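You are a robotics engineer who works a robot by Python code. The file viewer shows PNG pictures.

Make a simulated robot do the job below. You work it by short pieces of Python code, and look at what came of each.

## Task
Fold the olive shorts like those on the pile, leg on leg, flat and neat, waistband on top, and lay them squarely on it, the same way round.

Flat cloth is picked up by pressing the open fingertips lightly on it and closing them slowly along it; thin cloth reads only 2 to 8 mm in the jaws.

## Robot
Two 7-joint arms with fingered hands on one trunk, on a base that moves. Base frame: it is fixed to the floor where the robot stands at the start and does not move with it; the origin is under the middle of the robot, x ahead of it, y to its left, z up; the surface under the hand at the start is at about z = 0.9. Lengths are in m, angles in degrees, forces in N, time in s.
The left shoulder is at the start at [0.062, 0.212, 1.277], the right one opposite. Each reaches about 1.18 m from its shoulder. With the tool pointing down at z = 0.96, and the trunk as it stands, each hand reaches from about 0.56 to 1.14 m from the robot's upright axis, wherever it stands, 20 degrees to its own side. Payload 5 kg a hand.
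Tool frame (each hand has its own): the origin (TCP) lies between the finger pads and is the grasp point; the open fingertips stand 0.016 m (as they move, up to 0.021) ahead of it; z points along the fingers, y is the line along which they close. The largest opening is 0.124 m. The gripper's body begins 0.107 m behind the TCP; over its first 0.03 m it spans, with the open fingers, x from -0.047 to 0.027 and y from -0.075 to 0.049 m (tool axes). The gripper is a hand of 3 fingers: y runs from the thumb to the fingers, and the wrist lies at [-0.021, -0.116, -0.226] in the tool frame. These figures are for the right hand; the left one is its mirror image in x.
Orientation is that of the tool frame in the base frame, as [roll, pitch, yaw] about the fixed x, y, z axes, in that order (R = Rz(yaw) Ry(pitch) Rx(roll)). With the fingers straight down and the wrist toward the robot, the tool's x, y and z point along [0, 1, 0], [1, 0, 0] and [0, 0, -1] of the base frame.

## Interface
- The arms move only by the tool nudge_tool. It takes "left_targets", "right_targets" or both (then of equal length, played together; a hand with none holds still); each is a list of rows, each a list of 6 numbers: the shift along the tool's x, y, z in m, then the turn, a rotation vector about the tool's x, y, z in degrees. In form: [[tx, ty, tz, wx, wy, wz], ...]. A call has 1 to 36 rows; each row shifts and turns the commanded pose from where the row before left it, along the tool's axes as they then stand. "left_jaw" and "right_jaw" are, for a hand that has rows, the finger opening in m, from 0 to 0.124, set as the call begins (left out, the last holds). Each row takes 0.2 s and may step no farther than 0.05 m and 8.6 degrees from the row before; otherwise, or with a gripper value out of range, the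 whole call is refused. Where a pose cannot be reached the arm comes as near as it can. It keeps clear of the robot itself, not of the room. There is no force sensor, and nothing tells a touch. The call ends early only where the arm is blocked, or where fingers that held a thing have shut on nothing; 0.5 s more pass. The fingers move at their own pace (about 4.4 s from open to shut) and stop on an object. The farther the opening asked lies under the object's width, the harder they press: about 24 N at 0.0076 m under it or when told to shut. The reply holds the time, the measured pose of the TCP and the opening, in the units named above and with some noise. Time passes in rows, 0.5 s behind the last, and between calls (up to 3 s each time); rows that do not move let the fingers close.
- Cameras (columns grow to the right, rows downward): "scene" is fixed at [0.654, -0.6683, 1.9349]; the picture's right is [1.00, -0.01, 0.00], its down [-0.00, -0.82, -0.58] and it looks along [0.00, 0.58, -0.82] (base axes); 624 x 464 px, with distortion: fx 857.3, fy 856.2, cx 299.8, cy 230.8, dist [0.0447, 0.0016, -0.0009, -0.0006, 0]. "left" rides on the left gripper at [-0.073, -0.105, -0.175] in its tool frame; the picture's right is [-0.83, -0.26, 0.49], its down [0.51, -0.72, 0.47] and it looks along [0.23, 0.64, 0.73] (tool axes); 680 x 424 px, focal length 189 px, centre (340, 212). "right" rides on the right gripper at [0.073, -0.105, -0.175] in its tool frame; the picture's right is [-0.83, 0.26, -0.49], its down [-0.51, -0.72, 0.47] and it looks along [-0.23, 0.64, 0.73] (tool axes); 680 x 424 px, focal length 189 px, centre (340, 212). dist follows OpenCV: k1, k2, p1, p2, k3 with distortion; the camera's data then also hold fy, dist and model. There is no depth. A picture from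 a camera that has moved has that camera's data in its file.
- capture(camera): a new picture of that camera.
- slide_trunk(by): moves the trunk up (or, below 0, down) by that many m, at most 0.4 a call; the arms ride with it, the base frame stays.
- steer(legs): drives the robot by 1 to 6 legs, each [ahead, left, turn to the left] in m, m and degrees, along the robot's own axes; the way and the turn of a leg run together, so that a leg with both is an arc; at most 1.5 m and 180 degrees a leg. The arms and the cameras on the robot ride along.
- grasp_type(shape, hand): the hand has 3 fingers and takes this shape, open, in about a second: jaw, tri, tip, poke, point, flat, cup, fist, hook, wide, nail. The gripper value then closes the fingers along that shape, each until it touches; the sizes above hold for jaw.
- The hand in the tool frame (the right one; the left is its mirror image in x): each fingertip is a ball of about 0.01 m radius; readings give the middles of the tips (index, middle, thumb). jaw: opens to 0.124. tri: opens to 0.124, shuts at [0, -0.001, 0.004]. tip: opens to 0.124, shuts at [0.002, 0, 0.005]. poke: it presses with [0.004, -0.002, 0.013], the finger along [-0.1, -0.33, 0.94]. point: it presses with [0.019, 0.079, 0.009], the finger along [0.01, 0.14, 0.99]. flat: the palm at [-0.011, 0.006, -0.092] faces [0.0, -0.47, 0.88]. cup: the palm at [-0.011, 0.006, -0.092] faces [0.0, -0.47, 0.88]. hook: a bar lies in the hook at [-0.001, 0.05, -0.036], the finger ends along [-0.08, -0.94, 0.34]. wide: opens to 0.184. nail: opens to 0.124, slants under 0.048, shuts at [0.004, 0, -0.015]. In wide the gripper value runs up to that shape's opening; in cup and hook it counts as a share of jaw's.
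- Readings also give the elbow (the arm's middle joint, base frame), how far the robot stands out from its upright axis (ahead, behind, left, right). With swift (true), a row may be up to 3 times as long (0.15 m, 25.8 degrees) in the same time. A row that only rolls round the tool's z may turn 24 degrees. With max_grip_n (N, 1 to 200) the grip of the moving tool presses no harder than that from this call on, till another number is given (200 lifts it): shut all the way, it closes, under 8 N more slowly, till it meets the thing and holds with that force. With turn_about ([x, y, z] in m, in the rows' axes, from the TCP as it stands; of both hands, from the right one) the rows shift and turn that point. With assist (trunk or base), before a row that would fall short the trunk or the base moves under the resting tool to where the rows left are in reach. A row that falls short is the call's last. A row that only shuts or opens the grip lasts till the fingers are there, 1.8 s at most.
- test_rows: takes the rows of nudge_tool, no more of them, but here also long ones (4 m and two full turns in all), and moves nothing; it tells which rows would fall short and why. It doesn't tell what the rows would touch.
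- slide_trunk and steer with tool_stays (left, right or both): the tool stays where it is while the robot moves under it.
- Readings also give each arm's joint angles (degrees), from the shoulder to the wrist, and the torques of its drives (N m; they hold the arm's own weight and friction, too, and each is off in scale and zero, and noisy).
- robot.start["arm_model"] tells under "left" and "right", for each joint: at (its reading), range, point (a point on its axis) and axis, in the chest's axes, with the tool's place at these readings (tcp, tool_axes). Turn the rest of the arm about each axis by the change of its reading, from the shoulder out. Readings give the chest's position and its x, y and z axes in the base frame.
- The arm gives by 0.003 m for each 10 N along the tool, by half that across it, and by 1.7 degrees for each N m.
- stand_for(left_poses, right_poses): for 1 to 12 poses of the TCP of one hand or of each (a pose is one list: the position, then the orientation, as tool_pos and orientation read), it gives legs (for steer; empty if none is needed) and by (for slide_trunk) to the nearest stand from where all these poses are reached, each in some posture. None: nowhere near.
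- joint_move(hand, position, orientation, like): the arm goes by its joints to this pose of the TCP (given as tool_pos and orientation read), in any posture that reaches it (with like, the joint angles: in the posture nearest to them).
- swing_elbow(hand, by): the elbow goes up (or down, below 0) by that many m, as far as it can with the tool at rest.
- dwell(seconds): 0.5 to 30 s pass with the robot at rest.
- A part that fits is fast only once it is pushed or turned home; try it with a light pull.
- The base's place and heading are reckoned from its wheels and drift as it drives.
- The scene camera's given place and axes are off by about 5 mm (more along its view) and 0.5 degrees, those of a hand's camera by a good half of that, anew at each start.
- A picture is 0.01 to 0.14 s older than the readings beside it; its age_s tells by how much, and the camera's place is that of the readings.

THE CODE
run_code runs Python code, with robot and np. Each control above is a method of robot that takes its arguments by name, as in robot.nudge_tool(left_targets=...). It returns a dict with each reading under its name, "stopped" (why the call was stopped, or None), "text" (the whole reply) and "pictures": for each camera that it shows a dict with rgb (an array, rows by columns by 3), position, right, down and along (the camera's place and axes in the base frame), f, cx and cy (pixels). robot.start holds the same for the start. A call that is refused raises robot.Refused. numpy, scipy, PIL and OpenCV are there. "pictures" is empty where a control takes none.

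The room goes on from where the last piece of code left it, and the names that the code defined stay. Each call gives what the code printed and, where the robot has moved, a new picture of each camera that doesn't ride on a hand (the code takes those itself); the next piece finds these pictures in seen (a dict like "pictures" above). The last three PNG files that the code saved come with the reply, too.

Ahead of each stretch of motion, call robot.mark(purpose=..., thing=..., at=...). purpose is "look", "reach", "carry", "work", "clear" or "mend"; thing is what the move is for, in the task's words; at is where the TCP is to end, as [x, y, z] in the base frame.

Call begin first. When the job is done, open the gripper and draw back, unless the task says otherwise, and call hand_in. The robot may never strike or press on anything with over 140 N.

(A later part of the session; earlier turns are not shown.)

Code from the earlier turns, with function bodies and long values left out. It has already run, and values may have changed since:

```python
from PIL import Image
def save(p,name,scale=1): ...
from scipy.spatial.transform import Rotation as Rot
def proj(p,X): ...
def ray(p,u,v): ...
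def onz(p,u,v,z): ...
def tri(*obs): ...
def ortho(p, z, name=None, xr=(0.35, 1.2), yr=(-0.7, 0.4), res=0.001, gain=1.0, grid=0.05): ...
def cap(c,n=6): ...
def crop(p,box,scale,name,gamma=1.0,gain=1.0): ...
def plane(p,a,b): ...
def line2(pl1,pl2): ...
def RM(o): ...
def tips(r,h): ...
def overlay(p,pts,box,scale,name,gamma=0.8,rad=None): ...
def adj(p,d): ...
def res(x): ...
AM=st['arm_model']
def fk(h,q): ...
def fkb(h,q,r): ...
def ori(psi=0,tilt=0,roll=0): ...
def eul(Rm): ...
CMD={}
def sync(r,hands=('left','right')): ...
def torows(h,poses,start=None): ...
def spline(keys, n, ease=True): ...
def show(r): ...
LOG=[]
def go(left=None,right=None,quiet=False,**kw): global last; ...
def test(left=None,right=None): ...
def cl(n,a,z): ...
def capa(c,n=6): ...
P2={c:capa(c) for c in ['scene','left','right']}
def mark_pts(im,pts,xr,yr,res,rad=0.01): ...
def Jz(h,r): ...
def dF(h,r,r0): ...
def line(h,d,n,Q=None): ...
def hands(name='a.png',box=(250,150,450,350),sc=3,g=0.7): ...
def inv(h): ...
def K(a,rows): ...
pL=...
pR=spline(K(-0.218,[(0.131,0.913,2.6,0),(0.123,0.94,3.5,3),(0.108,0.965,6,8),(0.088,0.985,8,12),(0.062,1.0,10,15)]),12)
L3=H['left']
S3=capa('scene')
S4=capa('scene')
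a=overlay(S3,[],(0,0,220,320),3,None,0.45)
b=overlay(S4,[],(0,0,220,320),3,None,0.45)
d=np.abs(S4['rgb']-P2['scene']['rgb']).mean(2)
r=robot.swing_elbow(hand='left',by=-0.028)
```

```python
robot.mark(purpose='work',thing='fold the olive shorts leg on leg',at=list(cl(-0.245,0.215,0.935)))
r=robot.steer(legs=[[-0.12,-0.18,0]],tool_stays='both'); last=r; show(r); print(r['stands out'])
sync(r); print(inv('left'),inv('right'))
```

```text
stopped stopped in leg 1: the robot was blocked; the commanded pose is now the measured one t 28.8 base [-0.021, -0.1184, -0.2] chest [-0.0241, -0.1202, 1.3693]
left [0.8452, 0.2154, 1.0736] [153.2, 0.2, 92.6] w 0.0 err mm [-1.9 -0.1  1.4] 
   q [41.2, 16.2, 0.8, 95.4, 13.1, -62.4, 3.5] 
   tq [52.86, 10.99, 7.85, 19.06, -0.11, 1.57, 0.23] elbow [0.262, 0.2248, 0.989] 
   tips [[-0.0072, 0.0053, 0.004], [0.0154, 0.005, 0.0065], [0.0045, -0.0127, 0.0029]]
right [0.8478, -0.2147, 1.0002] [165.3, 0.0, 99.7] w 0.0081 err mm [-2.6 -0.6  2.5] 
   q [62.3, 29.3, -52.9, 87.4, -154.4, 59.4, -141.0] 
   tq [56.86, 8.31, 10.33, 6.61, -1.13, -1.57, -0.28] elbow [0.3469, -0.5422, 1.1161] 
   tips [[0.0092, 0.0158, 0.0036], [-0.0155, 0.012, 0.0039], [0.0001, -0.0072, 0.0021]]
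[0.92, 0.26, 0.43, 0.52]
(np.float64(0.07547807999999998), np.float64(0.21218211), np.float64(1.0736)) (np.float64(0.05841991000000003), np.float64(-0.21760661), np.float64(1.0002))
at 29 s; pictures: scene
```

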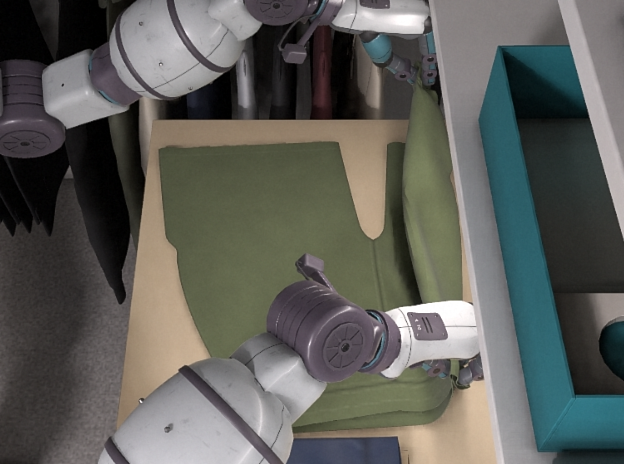

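```python
LIM=np.array(AM['left']['range'])
def jac(h,q,r):
    t,Rt,Pj,A=fkb(h,q,r); return t,Rt,Pj,np.array([np.r_[np.cross(A[i],t-Pj[i]),A[i]] for i in range(7)]).T
def track(h,q0,poses,r,W=np.ones(7),sub=3):
    q=np.array(q0,float); out=[]
    for p,Q in poses:
        for it in range(12):
            t,Rt,Pj,J=jac(h,q,r)
            e=np.r_[p-t,Rot.from_matrix(Q@Rt.T).as_rotvec()]
            if np.linalg.norm(e)<1e-4: break
            e*=min(1,0.05/np.linalg.norm(e))
            Jw=J*W; dq=W*(Jw.T@np.linalg.solve(Jw@Jw.T+1e-5*np.eye(6),e))
            q=np.clip(q+np.degrees(dq),LIM[:,0],LIM[:,1])
        out.append((q.copy(),Pj.copy(),np.linalg.norm(e)))
    return out
# check against the lift already made
ra,rb=LOG[-2],LOG[-1]
for h,pp in (('left',pL),('right',pR)):
    o=track(h,ra[h+'_joint angles'],pp,ra); print(h,np.round(o[-1][0],1),np.round(o[-1][1][3],3),'real',rb[h+'_joint angles'],rb[h+'_elbow'])
KL=K(0.215,[(0.0755,1.0736,2.6,27),(-0.015,1.085,2.6,29),(-0.105,1.055,2.6,30),(-0.18,1.0,2.6,30),(-0.232,0.945,2.6,30)])
KR=K(-0.218,[(0.0584,1.0,9.7,15),(0.005,1.005,11,15),(-0.048,0.992,12,16),(-0.088,0.968,12,17),(-0.114,0.94,12,17)])
qL,qR=spline(KL,14),spline(KR,14)
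extL=[(cl(-0.245,0.215,0.935),ori(2.6,30)),(cl(-0.29,0.215,0.945),ori(2.6,30)),(cl(-0.33,0.215,0.97),ori(2.6,25))]
extR=[(cl(-0.125,-0.218,0.935),ori(12,17)),(cl(-0.17,-0.218,0.945),ori(12,17)),(cl(-0.21,-0.218,0.97),ori(12,15))]
for h,pp in (('left',qL+extL),('right',qR+extR)):
    for q,Pj,e in track(h,last[h+'_joint angles'],pp,last)[::2]: print(h,np.round(q),np.round(Pj[3],3),np.round(Pj[5],3),round(e,4))
test(qL+extL,qR+extR)
```

```text
left [ 35.9  20.3 -14.  110.8   4.6 -69.5  23.1] [0.3   0.369 0.973] real [35.8, 20.4, -14.0, 111.3, 4.7, -69.8, 23.5] [0.3018, 0.3701, 0.9722]
right [  54.6   45.3  -48.6  101.  -148.8   56.4 -141.7] [ 0.339 -0.533  1.128] real [54.6, 45.6, -48.4, 102.1, -149.0, 57.3, -141.2] [0.3412, -0.5339, 1.1269]
left [ 40.  17.   1.  98.  13. -63.   4.] [0.251 0.229 0.983] [0.623 0.23  1.225] 0.0
left [ 35.  17.   3. 106.  14. -65.   5.] [0.219 0.234 0.966] [0.577 0.227 1.227] 0.0
left [ 28.  18.   5. 115.  14. -67.   6.] [0.171 0.239 0.944] [0.517 0.225 1.221] 0.0
left [ 19.  17.   7. 123.  14. -65.   6.] [0.101 0.238 0.921] [0.451 0.222 1.192] 0.0
left [ 10.  16.   9. 128.  14. -61.   6.] [0.026 0.231 0.908] [0.395 0.219 1.154] 0.0
left [  2.  15.  10. 130.  14. -56.   5.] [-0.033  0.223  0.905] [0.355 0.217 1.118] 0.0
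left [ -2.  14.  11. 131.  14. -52.   5.] [-0.072  0.215  0.907] [0.331 0.216 1.092] 0.0
left [ -6.  13.  11. 131.  14. -49.   4.] [-0.102  0.21   0.911] [0.311 0.215 1.072] 0.0
left [-14.  15.  15. 143.  16. -59.   6.] [-0.159  0.223  0.931] [0.239 0.212 1.125] 0.0
right [  62.   30.  -53.   89. -155.   60. -140.] [ 0.342 -0.548  1.114] [ 0.675 -0.266  1.19 ] 0.0
right [  60.   32.  -53.   94. -155.   61. -139.] [ 0.329 -0.563  1.111] [ 0.65  -0.269  1.193] 0.0
right [  58.   35.  -52.  100. -156.   63. -138.] [ 0.311 -0.582  1.105] [ 0.616 -0.273  1.191] 0.0
right [  54.   37.  -52.  106. -158.   63. -135.] [ 0.286 -0.601  1.095] [ 0.576 -0.277  1.177] 0.0
right [  51.   39.  -52.  110. -162.   62. -133.] [ 0.262 -0.613  1.084] [ 0.543 -0.279  1.158] 0.0
right [  48.   40.  -53.  112. -164.   62. -131.] [ 0.246 -0.62   1.076] [ 0.523 -0.28   1.14 ] 0.0029
right [  47.   41.  -54.  113. -164.   61. -129.] [ 0.238 -0.625  1.073] [ 0.511 -0.28   1.127] 0.032
right [  46.   42.  -55.  114. -164.   61. -128.] [ 0.229 -0.632  1.073] [ 0.496 -0.281  1.117] 0.05
right [  44.   47.  -55.  127. -164.   70. -124.] [ 0.203 -0.665  1.089] [ 0.418 -0.284  1.158] 0.0429
right hand would fall short: row 13, 15, 16 (row 13: joint 5 at its end (1 is at the shoulder); short by 0.003 m and 0.0 degrees; another posture of the arm reaches the last pose; with assist the robot looks for a place from which the rows are in reach)
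left fingertips at the last pose, as now bent (base frame): [[0.446, 0.193, 0.968], [0.446, 0.216, 0.967], [0.43, 0.203, 0.962]]
right fingertips at the last pose, as now bent (base frame): [[0.597, -0.217, 0.968], [0.599, -0.241, 0.968], [0.577, -0.229, 0.964]]
at 29 s; pictures: scene
```

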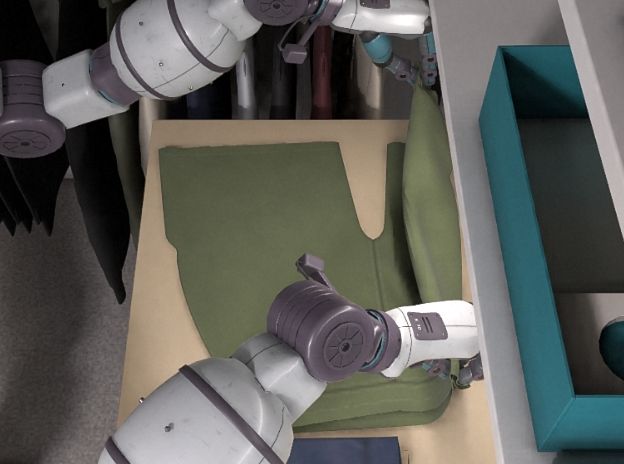

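```python
KR=K(-0.218,[(0.0584,1.0,9.7,15),(0.005,1.005,12,14),(-0.048,0.992,14,13),(-0.088,0.968,16,12),(-0.114,0.94,17,12)])
qR=spline(KR,14)
extR=[(cl(-0.125,-0.218,0.935),ori(17,12)),(cl(-0.17,-0.218,0.945),ori(19,12)),(cl(-0.21,-0.218,0.97),ori(20,10))]
o=track('right',last['right_joint angles'],qR+extR,last)
for q,Pj,e in o[-5:]: print(np.round(q),np.round(Pj[3],3),round(e,4))
txt=robot.test_rows(left_targets=torows('left',qL+extL),right_targets=torows('right',qR+extR))['text']; print(txt[:200])
if txt.startswith('every'):
    r=go(qL,qR)
    H=hands(box=(150,60,550,424),sc=2); S5=capa('scene')
    ortho(S5,0.908,'b.png',xr=(0.38,0.95),yr=(-0.3,0.33),res=0.0007,gain=1.2)
```

```text
[  50.   41.  -54.  111. -156.   61. -137.] [ 0.251 -0.628  1.088] 0.0
[  49.   42.  -54.  111. -156.   61. -137.] [ 0.248 -0.629  1.086] 0.0001
[  48.   42.  -54.  112. -157.   61. -136.] [ 0.24  -0.633  1.083] 0.0
[  46.   46.  -54.  119. -157.   62. -135.] [ 0.218 -0.655  1.09 ] 0.0
[  46.   48.  -53.  125. -154.   67. -134.] [ 0.211 -0.671  1.103] 0.0
every row is in reach
left fingertips at the last pose, as now bent (base frame): [[0.446, 0.193, 0.968], [0.446, 0.216, 0.967], [0.43, 0.203, 0.962]]
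right fingertips at the last pose, as now bent (b
stopped None t 32.3 base [-0.021, -0.1184, -0.1] chest [-0.0239, -0.1199, 1.3693]
left [0.5374, 0.2032, 0.9441] [150.1, 0.1, 92.8] w 0.0 err mm [-0.5 -1.  -0.9] 
   q [-3.9, 13.5, 10.9, 130.7, 13.2, -50.8, 4.3] 
   tq [12.08, 12.57, 10.23, 20.29, -0.29, 1.3, 0.07] elbow [-0.0839, 0.2102, 0.908] 
   tips [[-0.0072, 0.0053, 0.004], [0.0154, 0.005, 0.0065], [0.0045, -0.0127, 0.0029]]
right [0.6754, -0.222, 0.9391] [167.9, -0.2, 106.7] w 0.0081 err mm [-0.2  1.  -0.9] 
   q [49.3, 41.7, -54.3, 110.8, -156.5, 60.7, -136.3] 
   tq [45.12, 15.04, 10.93, 6.41, -1.85, -1.01, -0.45] elbow [0.2481, -0.6289, 1.0858] 
   tips [[0.0092, 0.0158, 0.0036], [-0.0155, 0.012, 0.0039], [0.0001, -0.0072, 0.0021]]
at 32 s; pictures: scene, a.png, b.png
```

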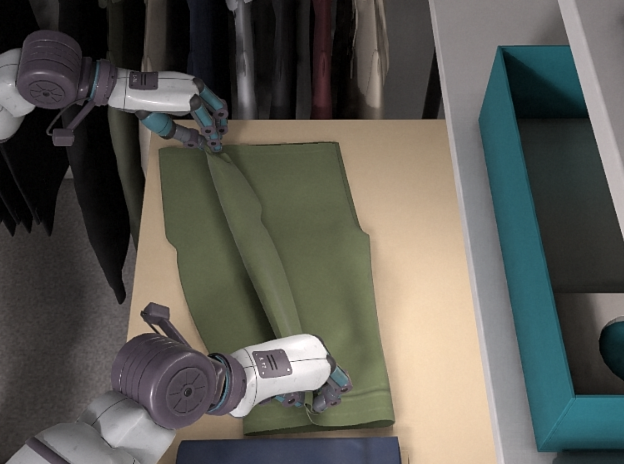

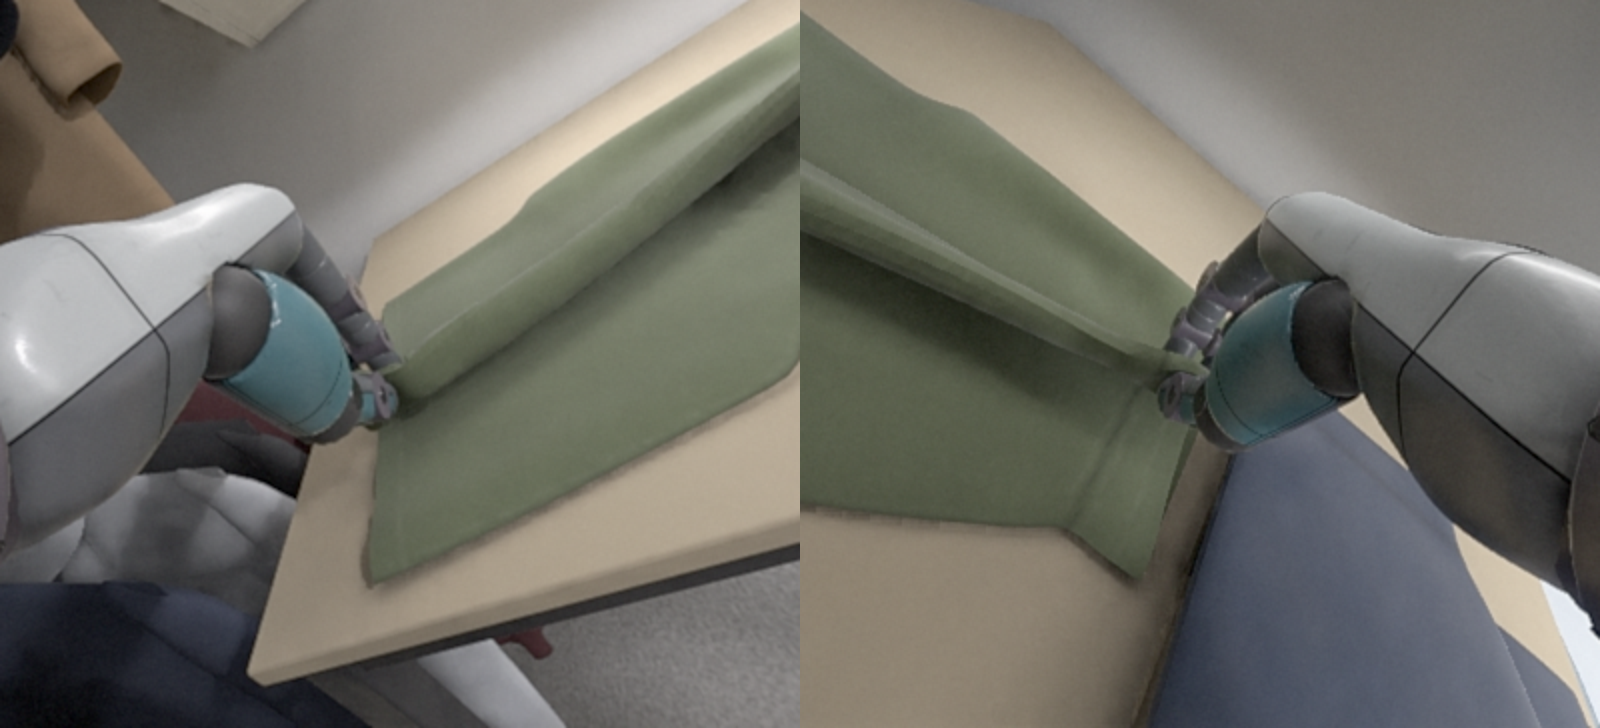

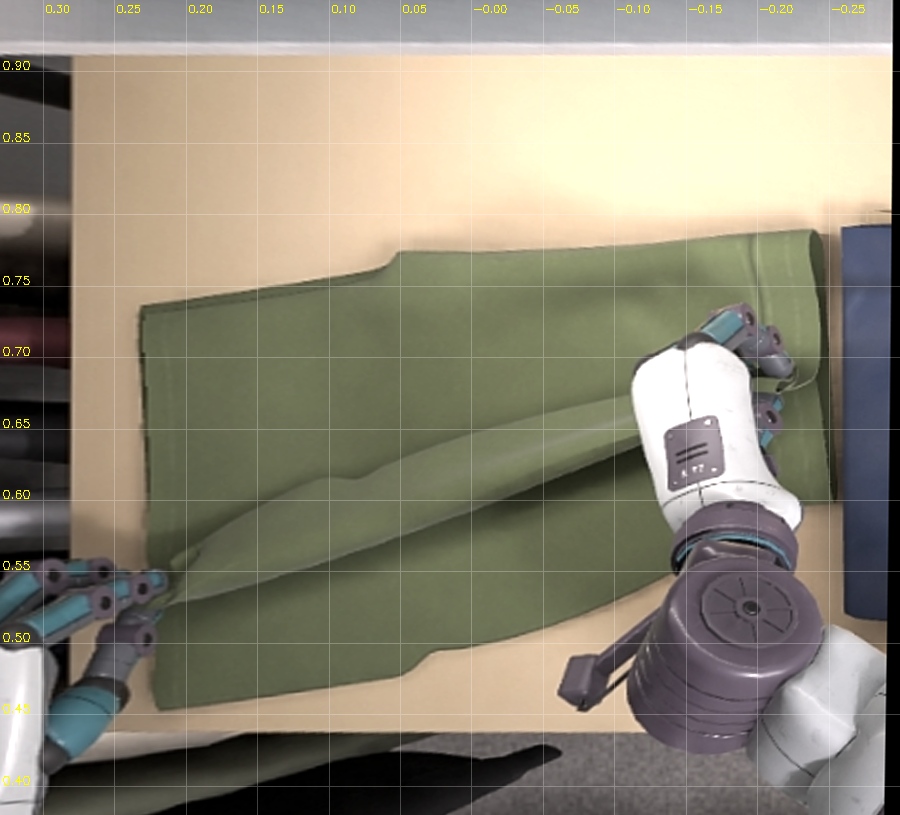

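```python
robot.mark(purpose='clear',thing='outer edge of the folded leg',at=list(cl(-0.262,0.215,0.937)))
pL=spline(K(0.215,[(-0.232,0.945,2.6,30),(-0.244,0.941,2.6,18),(-0.262,0.937,2.6,5)]),10)
pR=spline(K(-0.218,[(-0.114,0.94,17,12),(-0.124,0.94,14,6),(-0.14,0.94,10,0)]),10)
r=go(pL,pR,left_jaw=0.07,right_jaw=0.07)
H=hands(box=(150,60,550,424),sc=2); S6=capa('scene')
ortho(S6,0.908,'b.png',xr=(0.38,0.95),yr=(-0.3,0.33),res=0.0007,gain=1.2)
```

```text
stopped None t 35.4 base [-0.021, -0.1184, -0.1] chest [-0.0237, -0.1199, 1.3693]
left [0.5082, 0.2026, 0.9369] [175.1, 0.1, 92.6] w 0.0691 err mm [ 0.3 -0.2 -0.1] 
   q [6.3, 19.4, 8.5, 130.6, 17.9, -85.1, 8.6] 
   tq [19.64, 13.9, 8.58, 16.4, 0.13, 1.1, 0.07] elbow [0.0002, 0.256, 0.9151] 
   tips [[-0.0087, 0.0459, 0.0054], [0.015, 0.0449, 0.0049], [0.0002, -0.0458, 0.004]]
right [0.6533, -0.2251, 0.9379] [179.9, -0.2, 100.1] w 0.0685 err mm [ 3.7 -0.9 -2.1] 
   q [53.0, 39.2, -55.0, 110.0, -149.5, 75.4, -133.4] 
   tq [45.19, 11.28, 9.71, 7.02, -1.09, -1.11, -0.22] elbow [0.2731, -0.612, 1.093] 
   tips [[0.0078, 0.0454, 0.0054], [-0.0148, 0.0448, 0.003], [-0.0001, -0.0465, 0.002]]
at 35 s; pictures: scene, a.png, b.png
```

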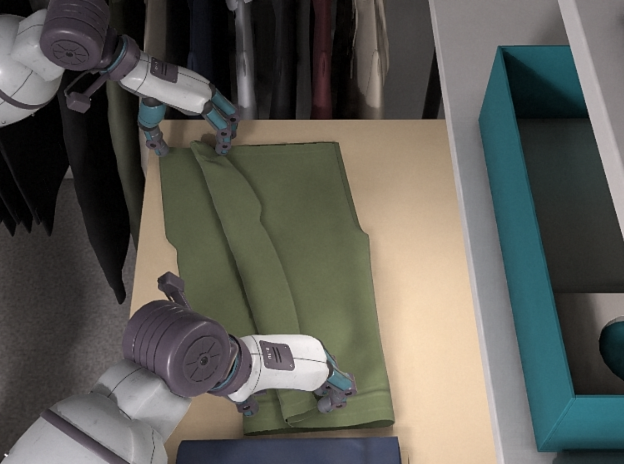

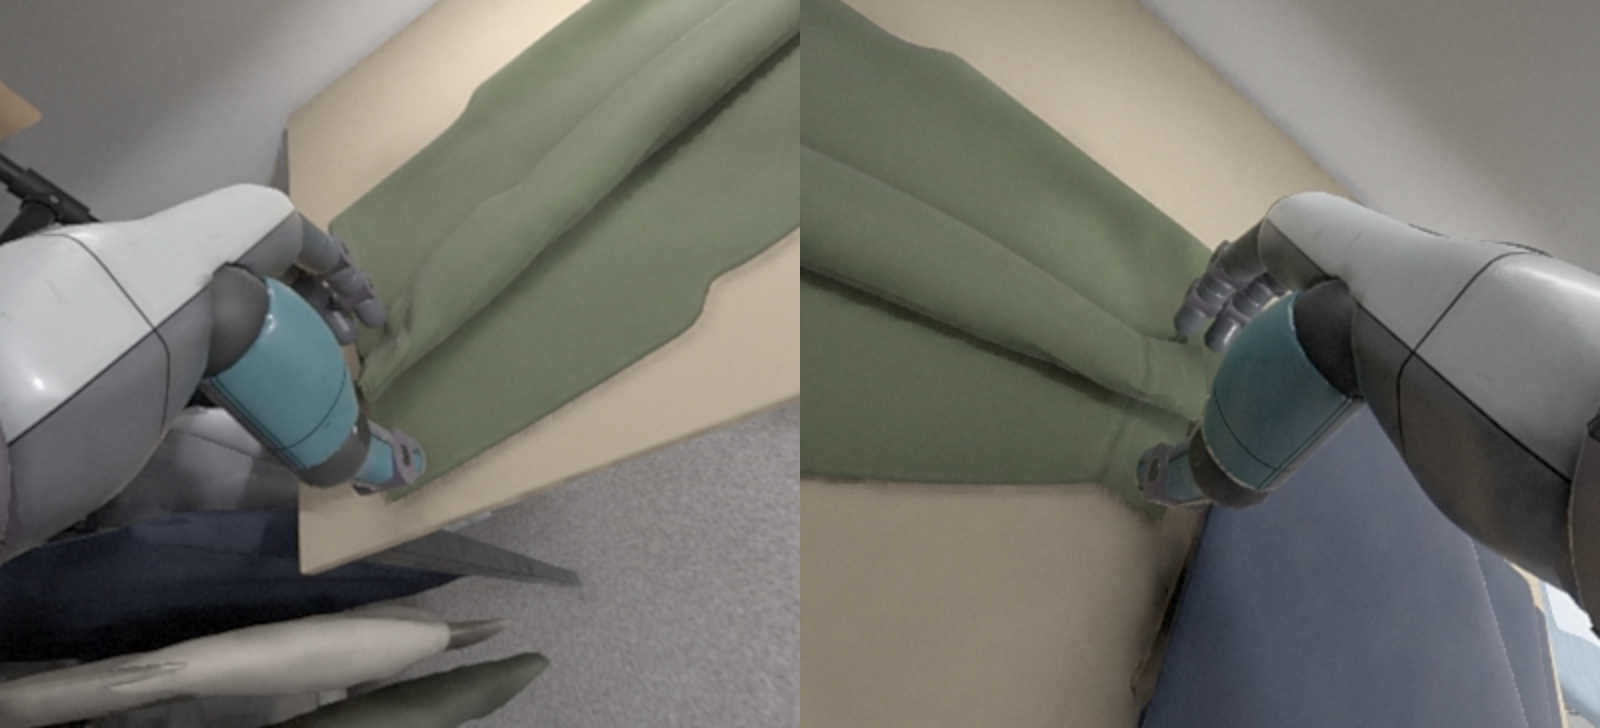

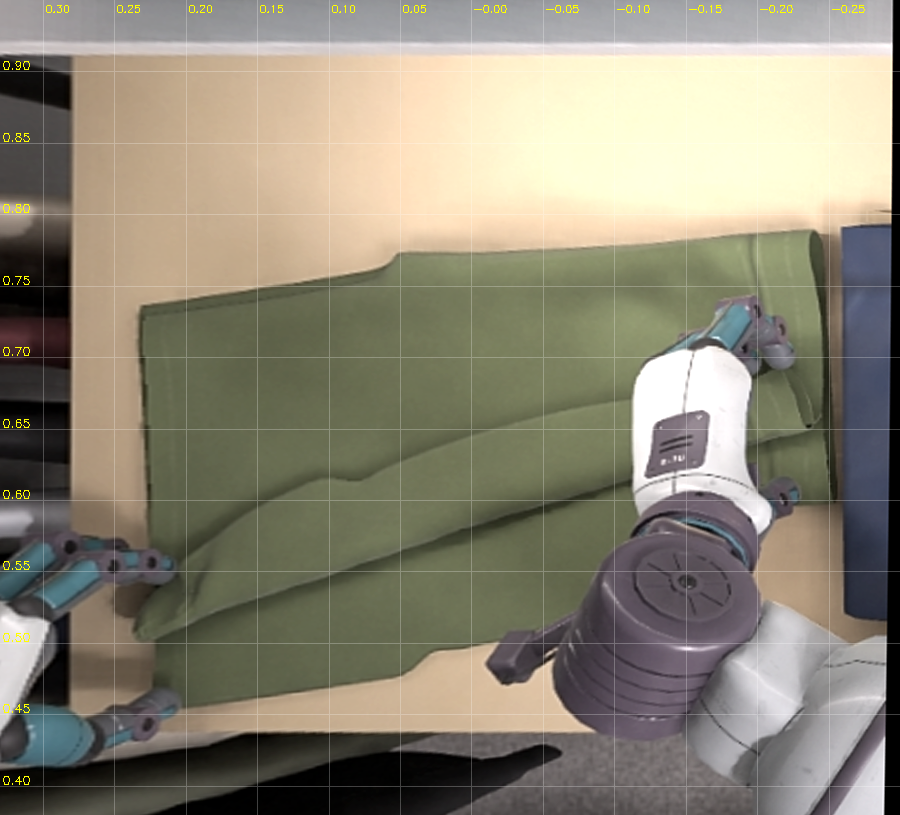

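```python
pL=spline([[*cl(-0.262,0.215,0.937),2.6,5,0],[*cl(-0.266,0.211,0.9335),2.6,-6,0]],3)+spline([[*cl(-0.266,0.211,0.9335),2.6,-6,0],[*cl(-0.375,0.211,0.931),2.6,-6,0]],12)
pR=spline([[*cl(-0.14,-0.218,0.94),10,0,0],[*cl(-0.14,-0.214,0.933),5,-6,0]],3)+spline([[*cl(-0.14,-0.214,0.933),5,-6,0],[*cl(-0.252,-0.214,0.931),5,-6,0]],12)
for h,pp in (('left',pL),('right',pR)):
    for q,Pj,e in track(h,last[h+'_joint angles'],pp,last)[2::4]: print(h,np.round(q),np.round(Pj[3],3),np.round(Pj[5],3),round(e,4))
test(pL,pR)
crop(S6,(130,110,410,450),4,'a.png',0.8,1.2)
```

```text
left [ 12.  21.   6. 127.  20. -98.  10.] [0.048 0.265 0.921] [0.412 0.216 1.17 ] 0.0
left [  9.  21.   7. 131.  20. -98.  10.] [0.018 0.266 0.919] [0.38  0.214 1.169] 0.0
left [  3.  20.  10. 136.  21. -98.  11.] [-0.028  0.265  0.919] [0.335 0.212 1.168] 0.0
left [ -2.  20.  11. 140.  21. -98.  11.] [-0.062  0.263  0.921] [0.303 0.211 1.167] 0.0001
right [  55.   36.  -55.  107. -147.   83. -130.] [ 0.29  -0.592  1.091] [ 0.56  -0.249  1.169] 0.0
right [  53.   38.  -55.  112. -148.   84. -128.] [ 0.274 -0.605  1.088] [ 0.527 -0.251  1.169] 0.0001
right [  50.   41.  -55.  119. -149.   86. -125.] [ 0.252 -0.623  1.084] [ 0.481 -0.253  1.168] 0.0
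right [  48.   43.  -56.  123. -151.   87. -123.] [ 0.237 -0.634  1.082] [ 0.448 -0.255  1.167] 0.0
every row is in reach
left fingertips at the last pose, as now bent (base frame): [[0.44, 0.187, 0.922], [0.438, 0.21, 0.922], [0.349, 0.191, 0.932]]
right fingertips at the last pose, as now bent (base frame): [[0.584, -0.215, 0.919], [0.586, -0.238, 0.92], [0.495, -0.231, 0.931]]
at 35 s; pictures: scene, a.png
```

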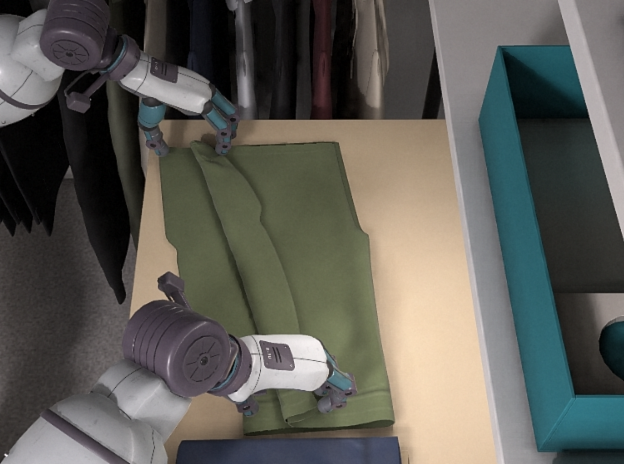

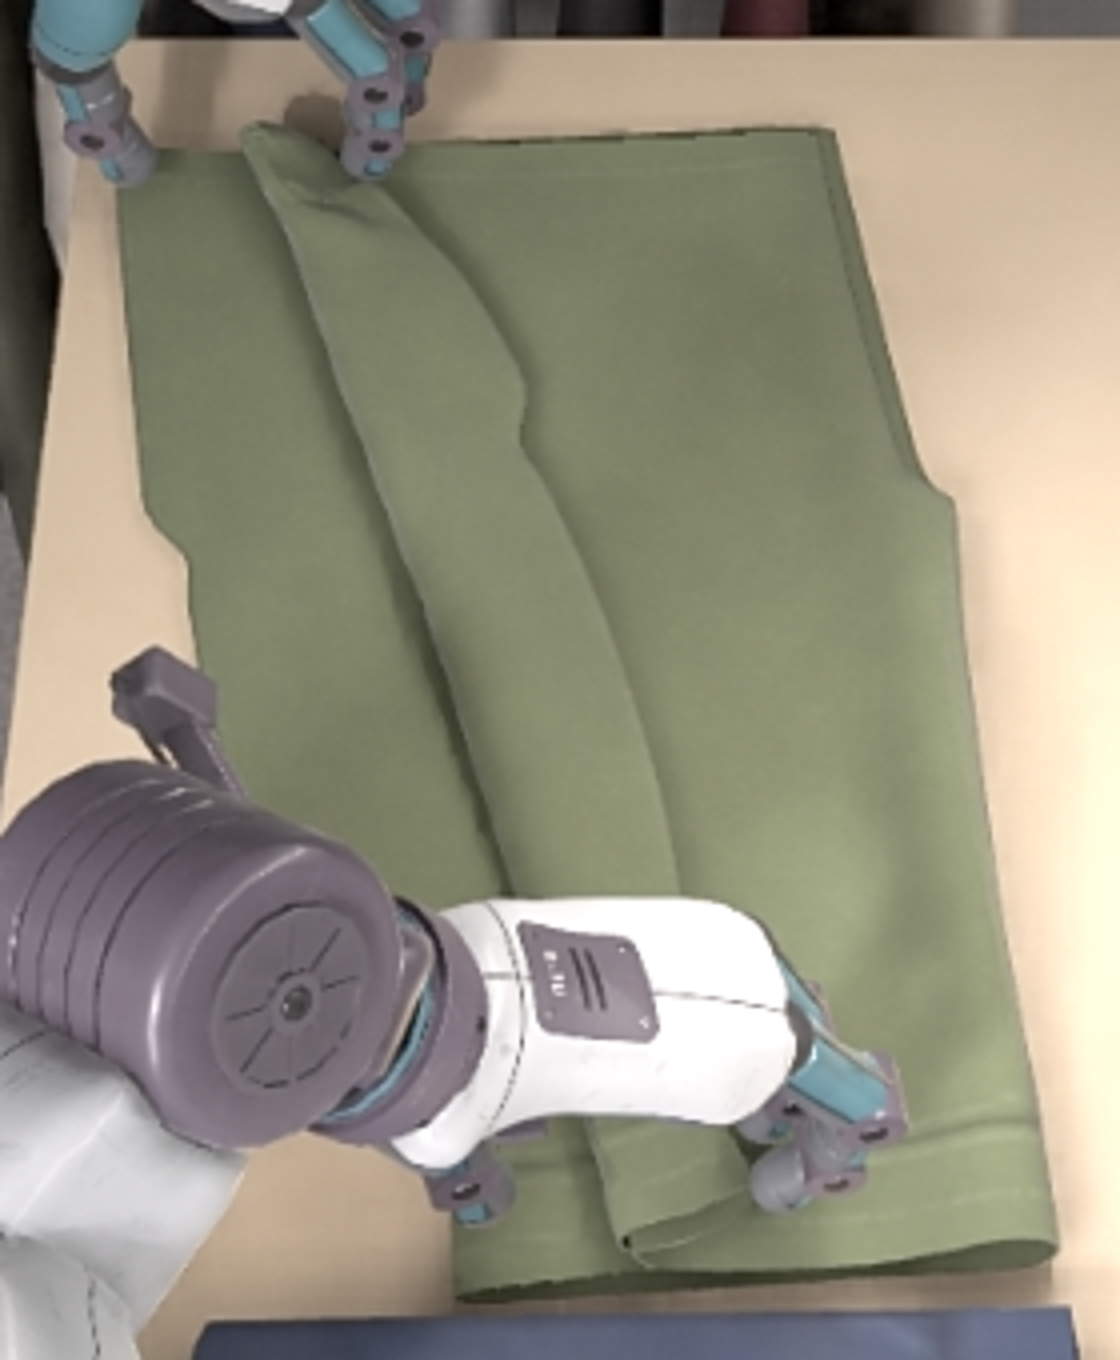

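```python
robot.mark(purpose='mend',thing='brush out the curled outer edge of the olive shorts',at=list(pL[-1][0]))
rA=last
r=go(pL[:9],pR[:9])
print(dF('left',r,rA),dF('right',r,rA))
H=hands(box=(150,60,550,424),sc=2); S7=capa('scene')
crop(S7,(110,110,410,450),4,'b.png',0.8,1.2)
```

```text
stopped None t 38.1 base [-0.021, -0.1184, -0.1] chest [-0.0237, -0.1199, 1.3689]
left [0.4492, 0.1961, 0.9327] [-174.1, 0.0, 92.7] w 0.0707 err mm [-0.5 -0.   0.4] 
   q [5.7, 20.4, 8.7, 133.9, 20.4, -98.2, 10.4] 
   tq [17.87, 13.84, 9.31, 17.16, -0.02, 0.64, 0.14] elbow [-0.005, 0.264, 0.9169] 
   tips [[-0.0099, 0.044, 0.0063], [0.015, 0.0449, 0.0049], [0.0002, -0.0458, 0.004]]
right [0.5962, -0.2242, 0.9304] [-173.9, 0.2, 95.1] w 0.0688 err mm [ 2.7 -1.5 -1.6] 
   q [51.3, 39.5, -55.2, 115.2, -148.6, 84.9, -127.0] 
   tq [42.14, 11.51, 9.43, 6.8, -0.87, -1.02, -0.38] elbow [0.264, -0.614, 1.0849] 
   tips [[0.0078, 0.0454, 0.0054], [-0.0148, 0.0448, 0.003], [-0.0001, -0.0465, 0.002]]
[ 2.5 -0.9 -1.6] [0.6 0.  1.2]
at 38 s; pictures: scene, a.png, b.png
```

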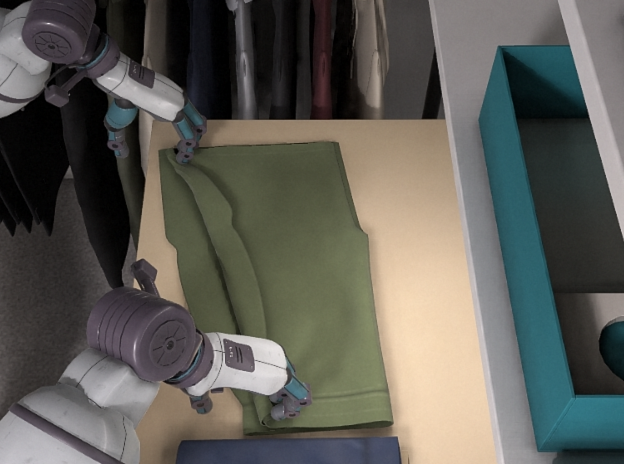

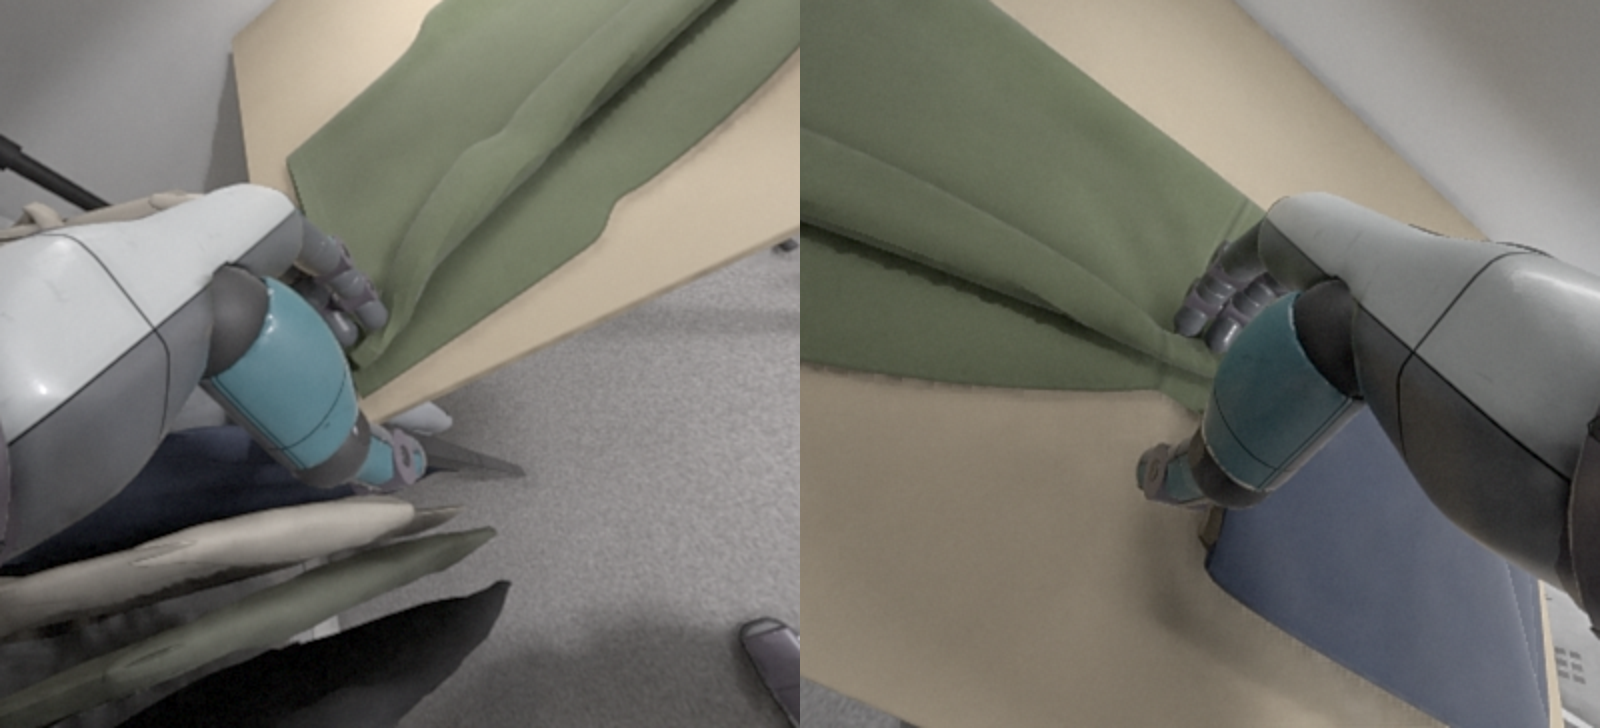

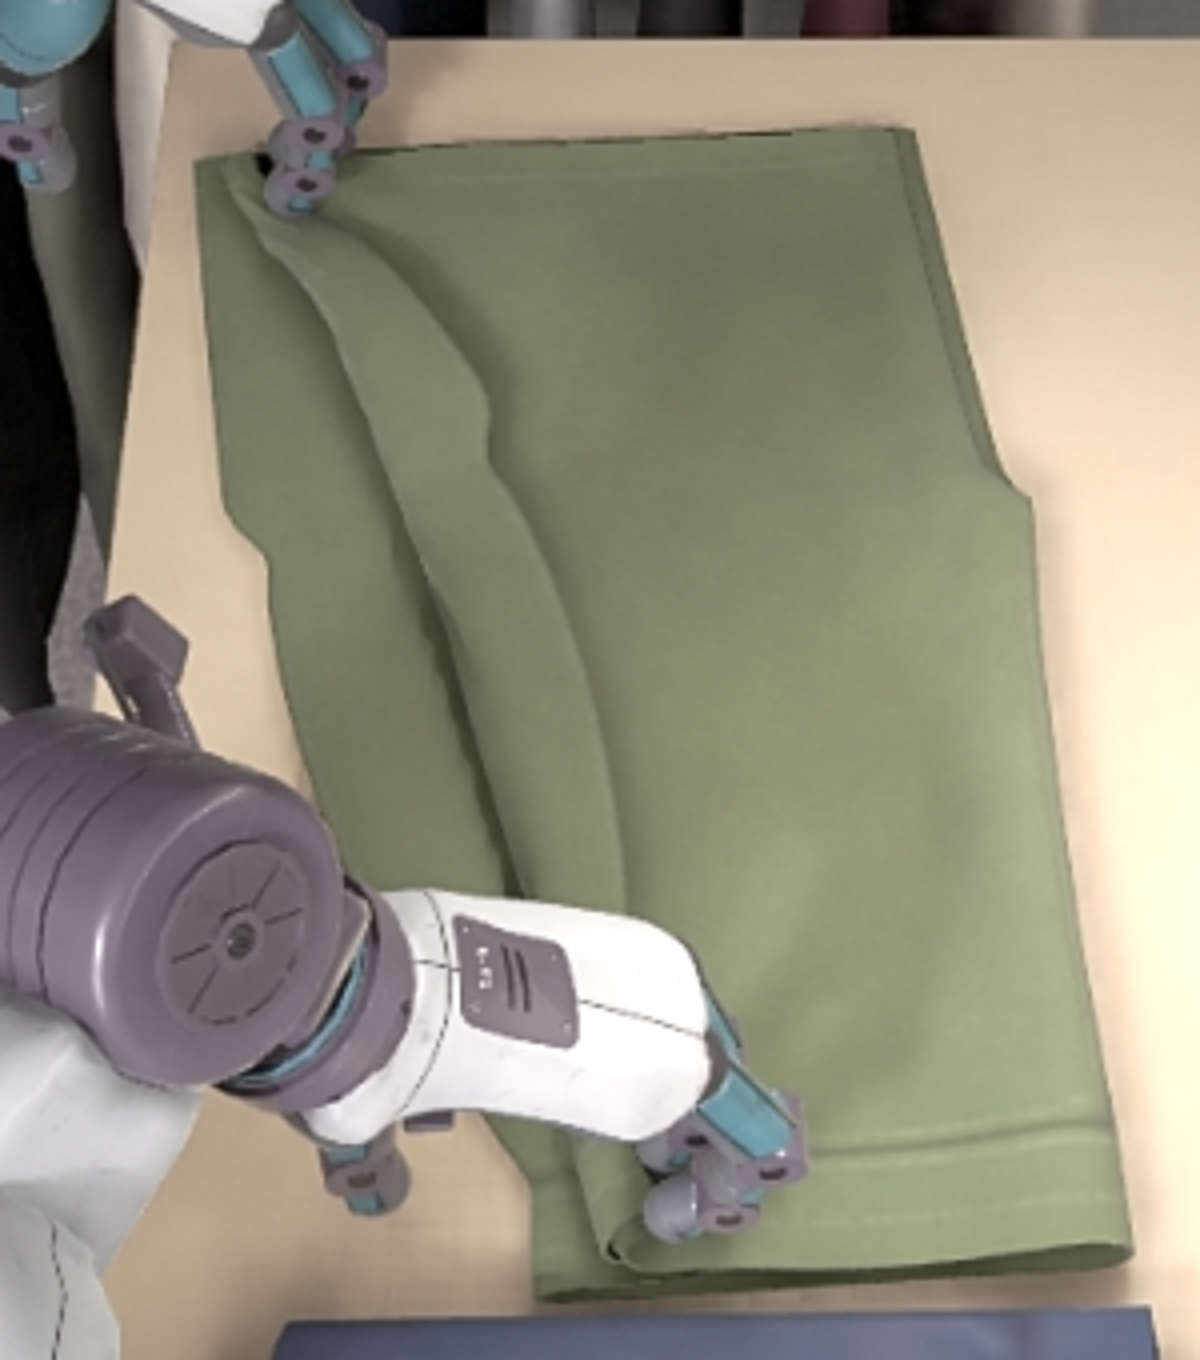

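```python
pL2=[(p+[0,0,0.0012*(i+1)],Q) for i,(p,Q) in enumerate(pL[9:])]
pR2=[(p+[0,0,0.0015*(i+1)],Q) for i,(p,Q) in enumerate(pR[9:])]
r=go(pL2,pR2)
H=hands(box=(150,60,550,424),sc=2); S8=capa('scene')
crop(S8,(110,110,410,450),4,'b.png',0.8,1.2)
```

```text
stopped None t 39.8 base [-0.021, -0.1184, -0.1] chest [-0.0244, -0.1198, 1.3697]
left [0.3947, 0.1934, 0.9385] [-174.1, 0.0, 92.7] w 0.0704 err mm [-0.5 -0.3  0.3] 
   q [-1.2, 20.1, 11.5, 140.5, 21.3, -98.5, 10.7] 
   tq [11.79, 13.08, 8.41, 16.6, 0.16, 0.72, 0.17] elbow [-0.0581, 0.2629, 0.921] 
   tips [[-0.0086, 0.0448, 0.0052], [0.015, 0.0449, 0.0049], [0.0002, -0.0458, 0.004]]
right [0.5407, -0.2264, 0.9383] [-174.0, 0.2, 95.1] w 0.0691 err mm [ 3.2 -1.1 -1.7] 
   q [48.1, 42.4, -55.0, 123.3, -149.9, 87.9, -123.5] 
   tq [39.53, 12.08, 8.56, 6.2, -1.0, -0.96, -0.44] elbow [0.239, -0.633, 1.0839] 
   tips [[0.0078, 0.0454, 0.0054], [-0.0148, 0.0435, 0.0055], [-0.0001, -0.0472, 0.0036]]
at 40 s; pictures: scene, a.png, b.png
```

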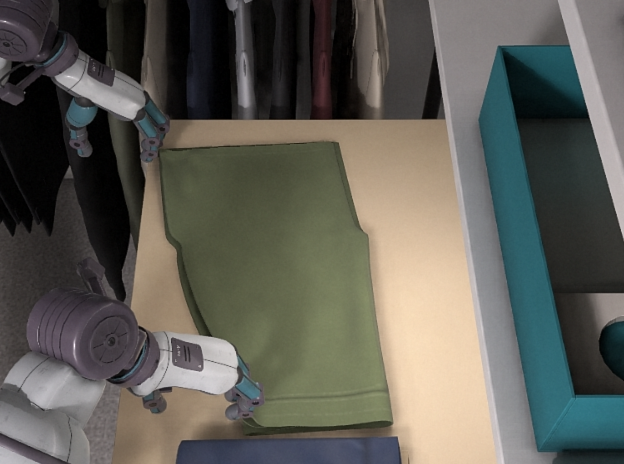

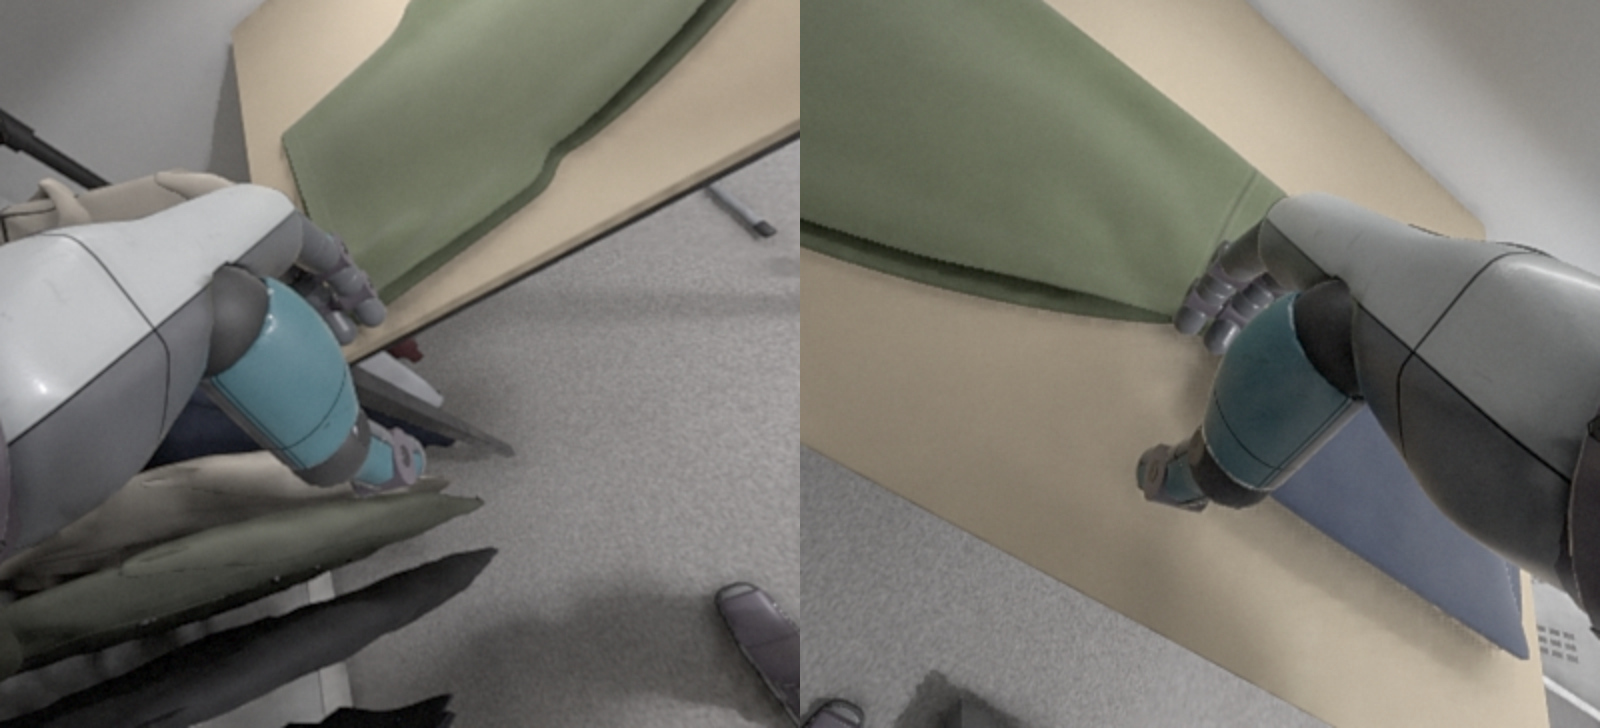

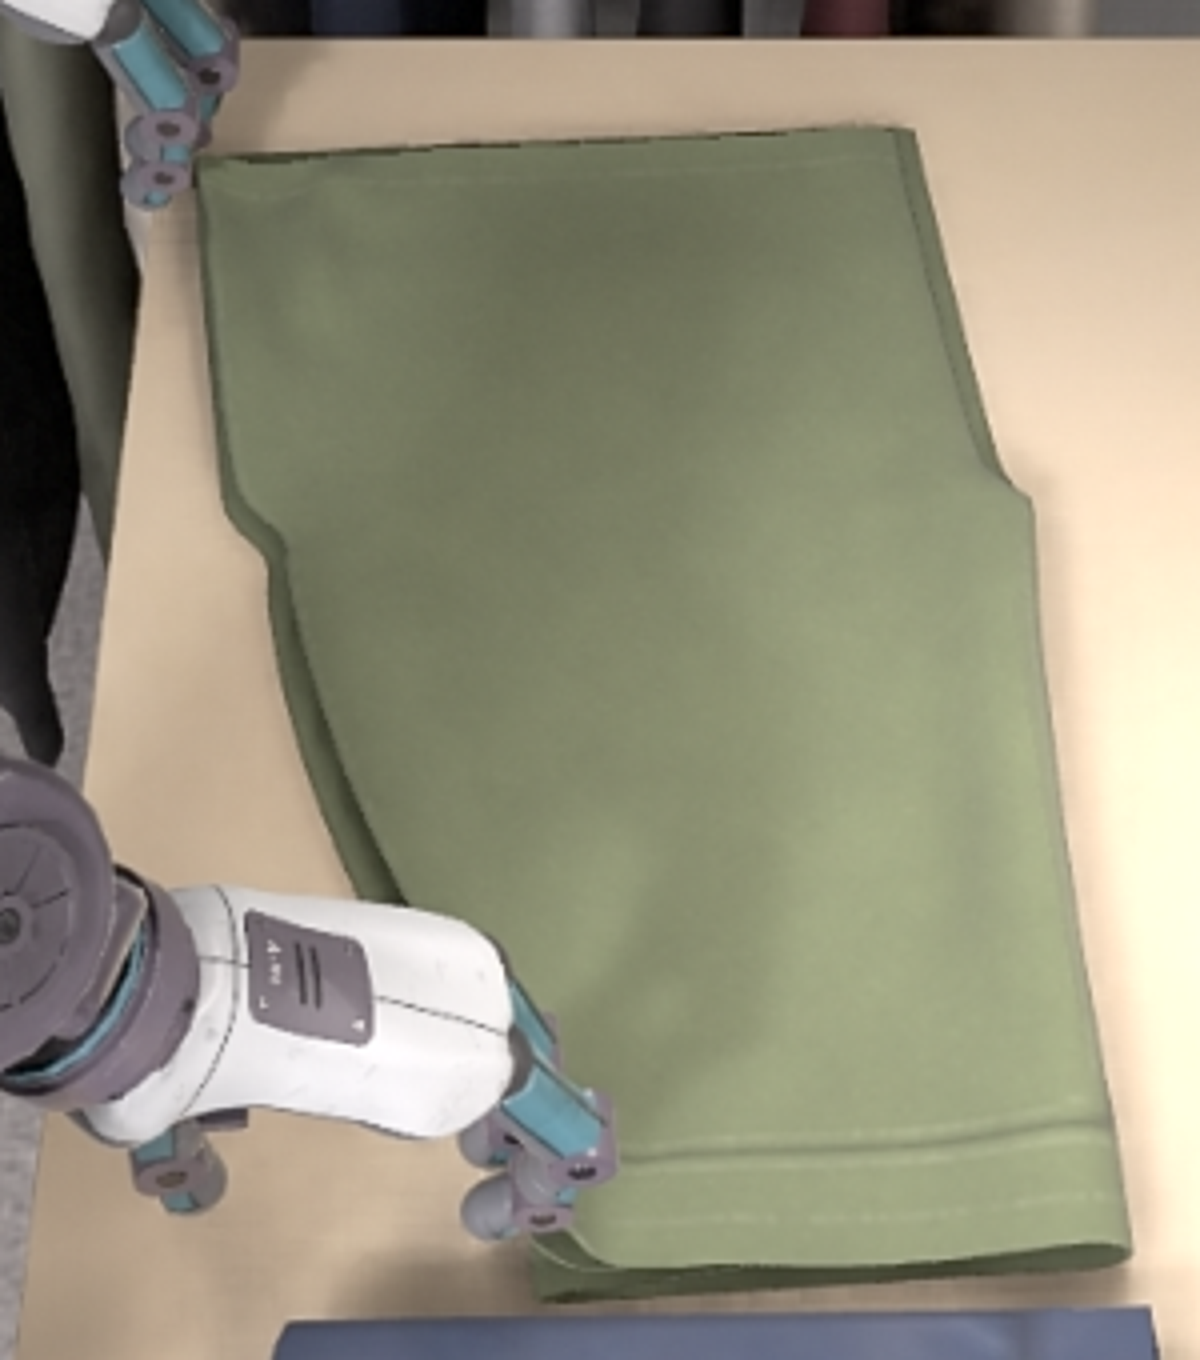

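```python
HB=H
crop(H['right'],(0,0,680,424),2,'a.png',0.6,1.2); crop(H['left'],(0,0,680,424),2,'b.png',0.6,1.2)
ortho(S8,0.91,'c.png',xr=(0.38,0.95),yr=(-0.3,0.33),res=0.0007,gain=1.2)
for u,v in [(230,410),(215,400),(165,415)]: print(np.round(onz(H['right'],u,v,0),2),np.round(onz(H['right'],u,v,0.3),2))
```

```text
[ 0.14 -0.4   0.  ] [ 0.22 -0.34  0.3 ]
[ 0.15 -0.33  0.  ] [ 0.23 -0.28  0.3 ]
[ 0.07 -0.2   0.  ] [ 0.17 -0.19  0.3 ]
at 40 s; pictures: a.png, b.png, c.png
```

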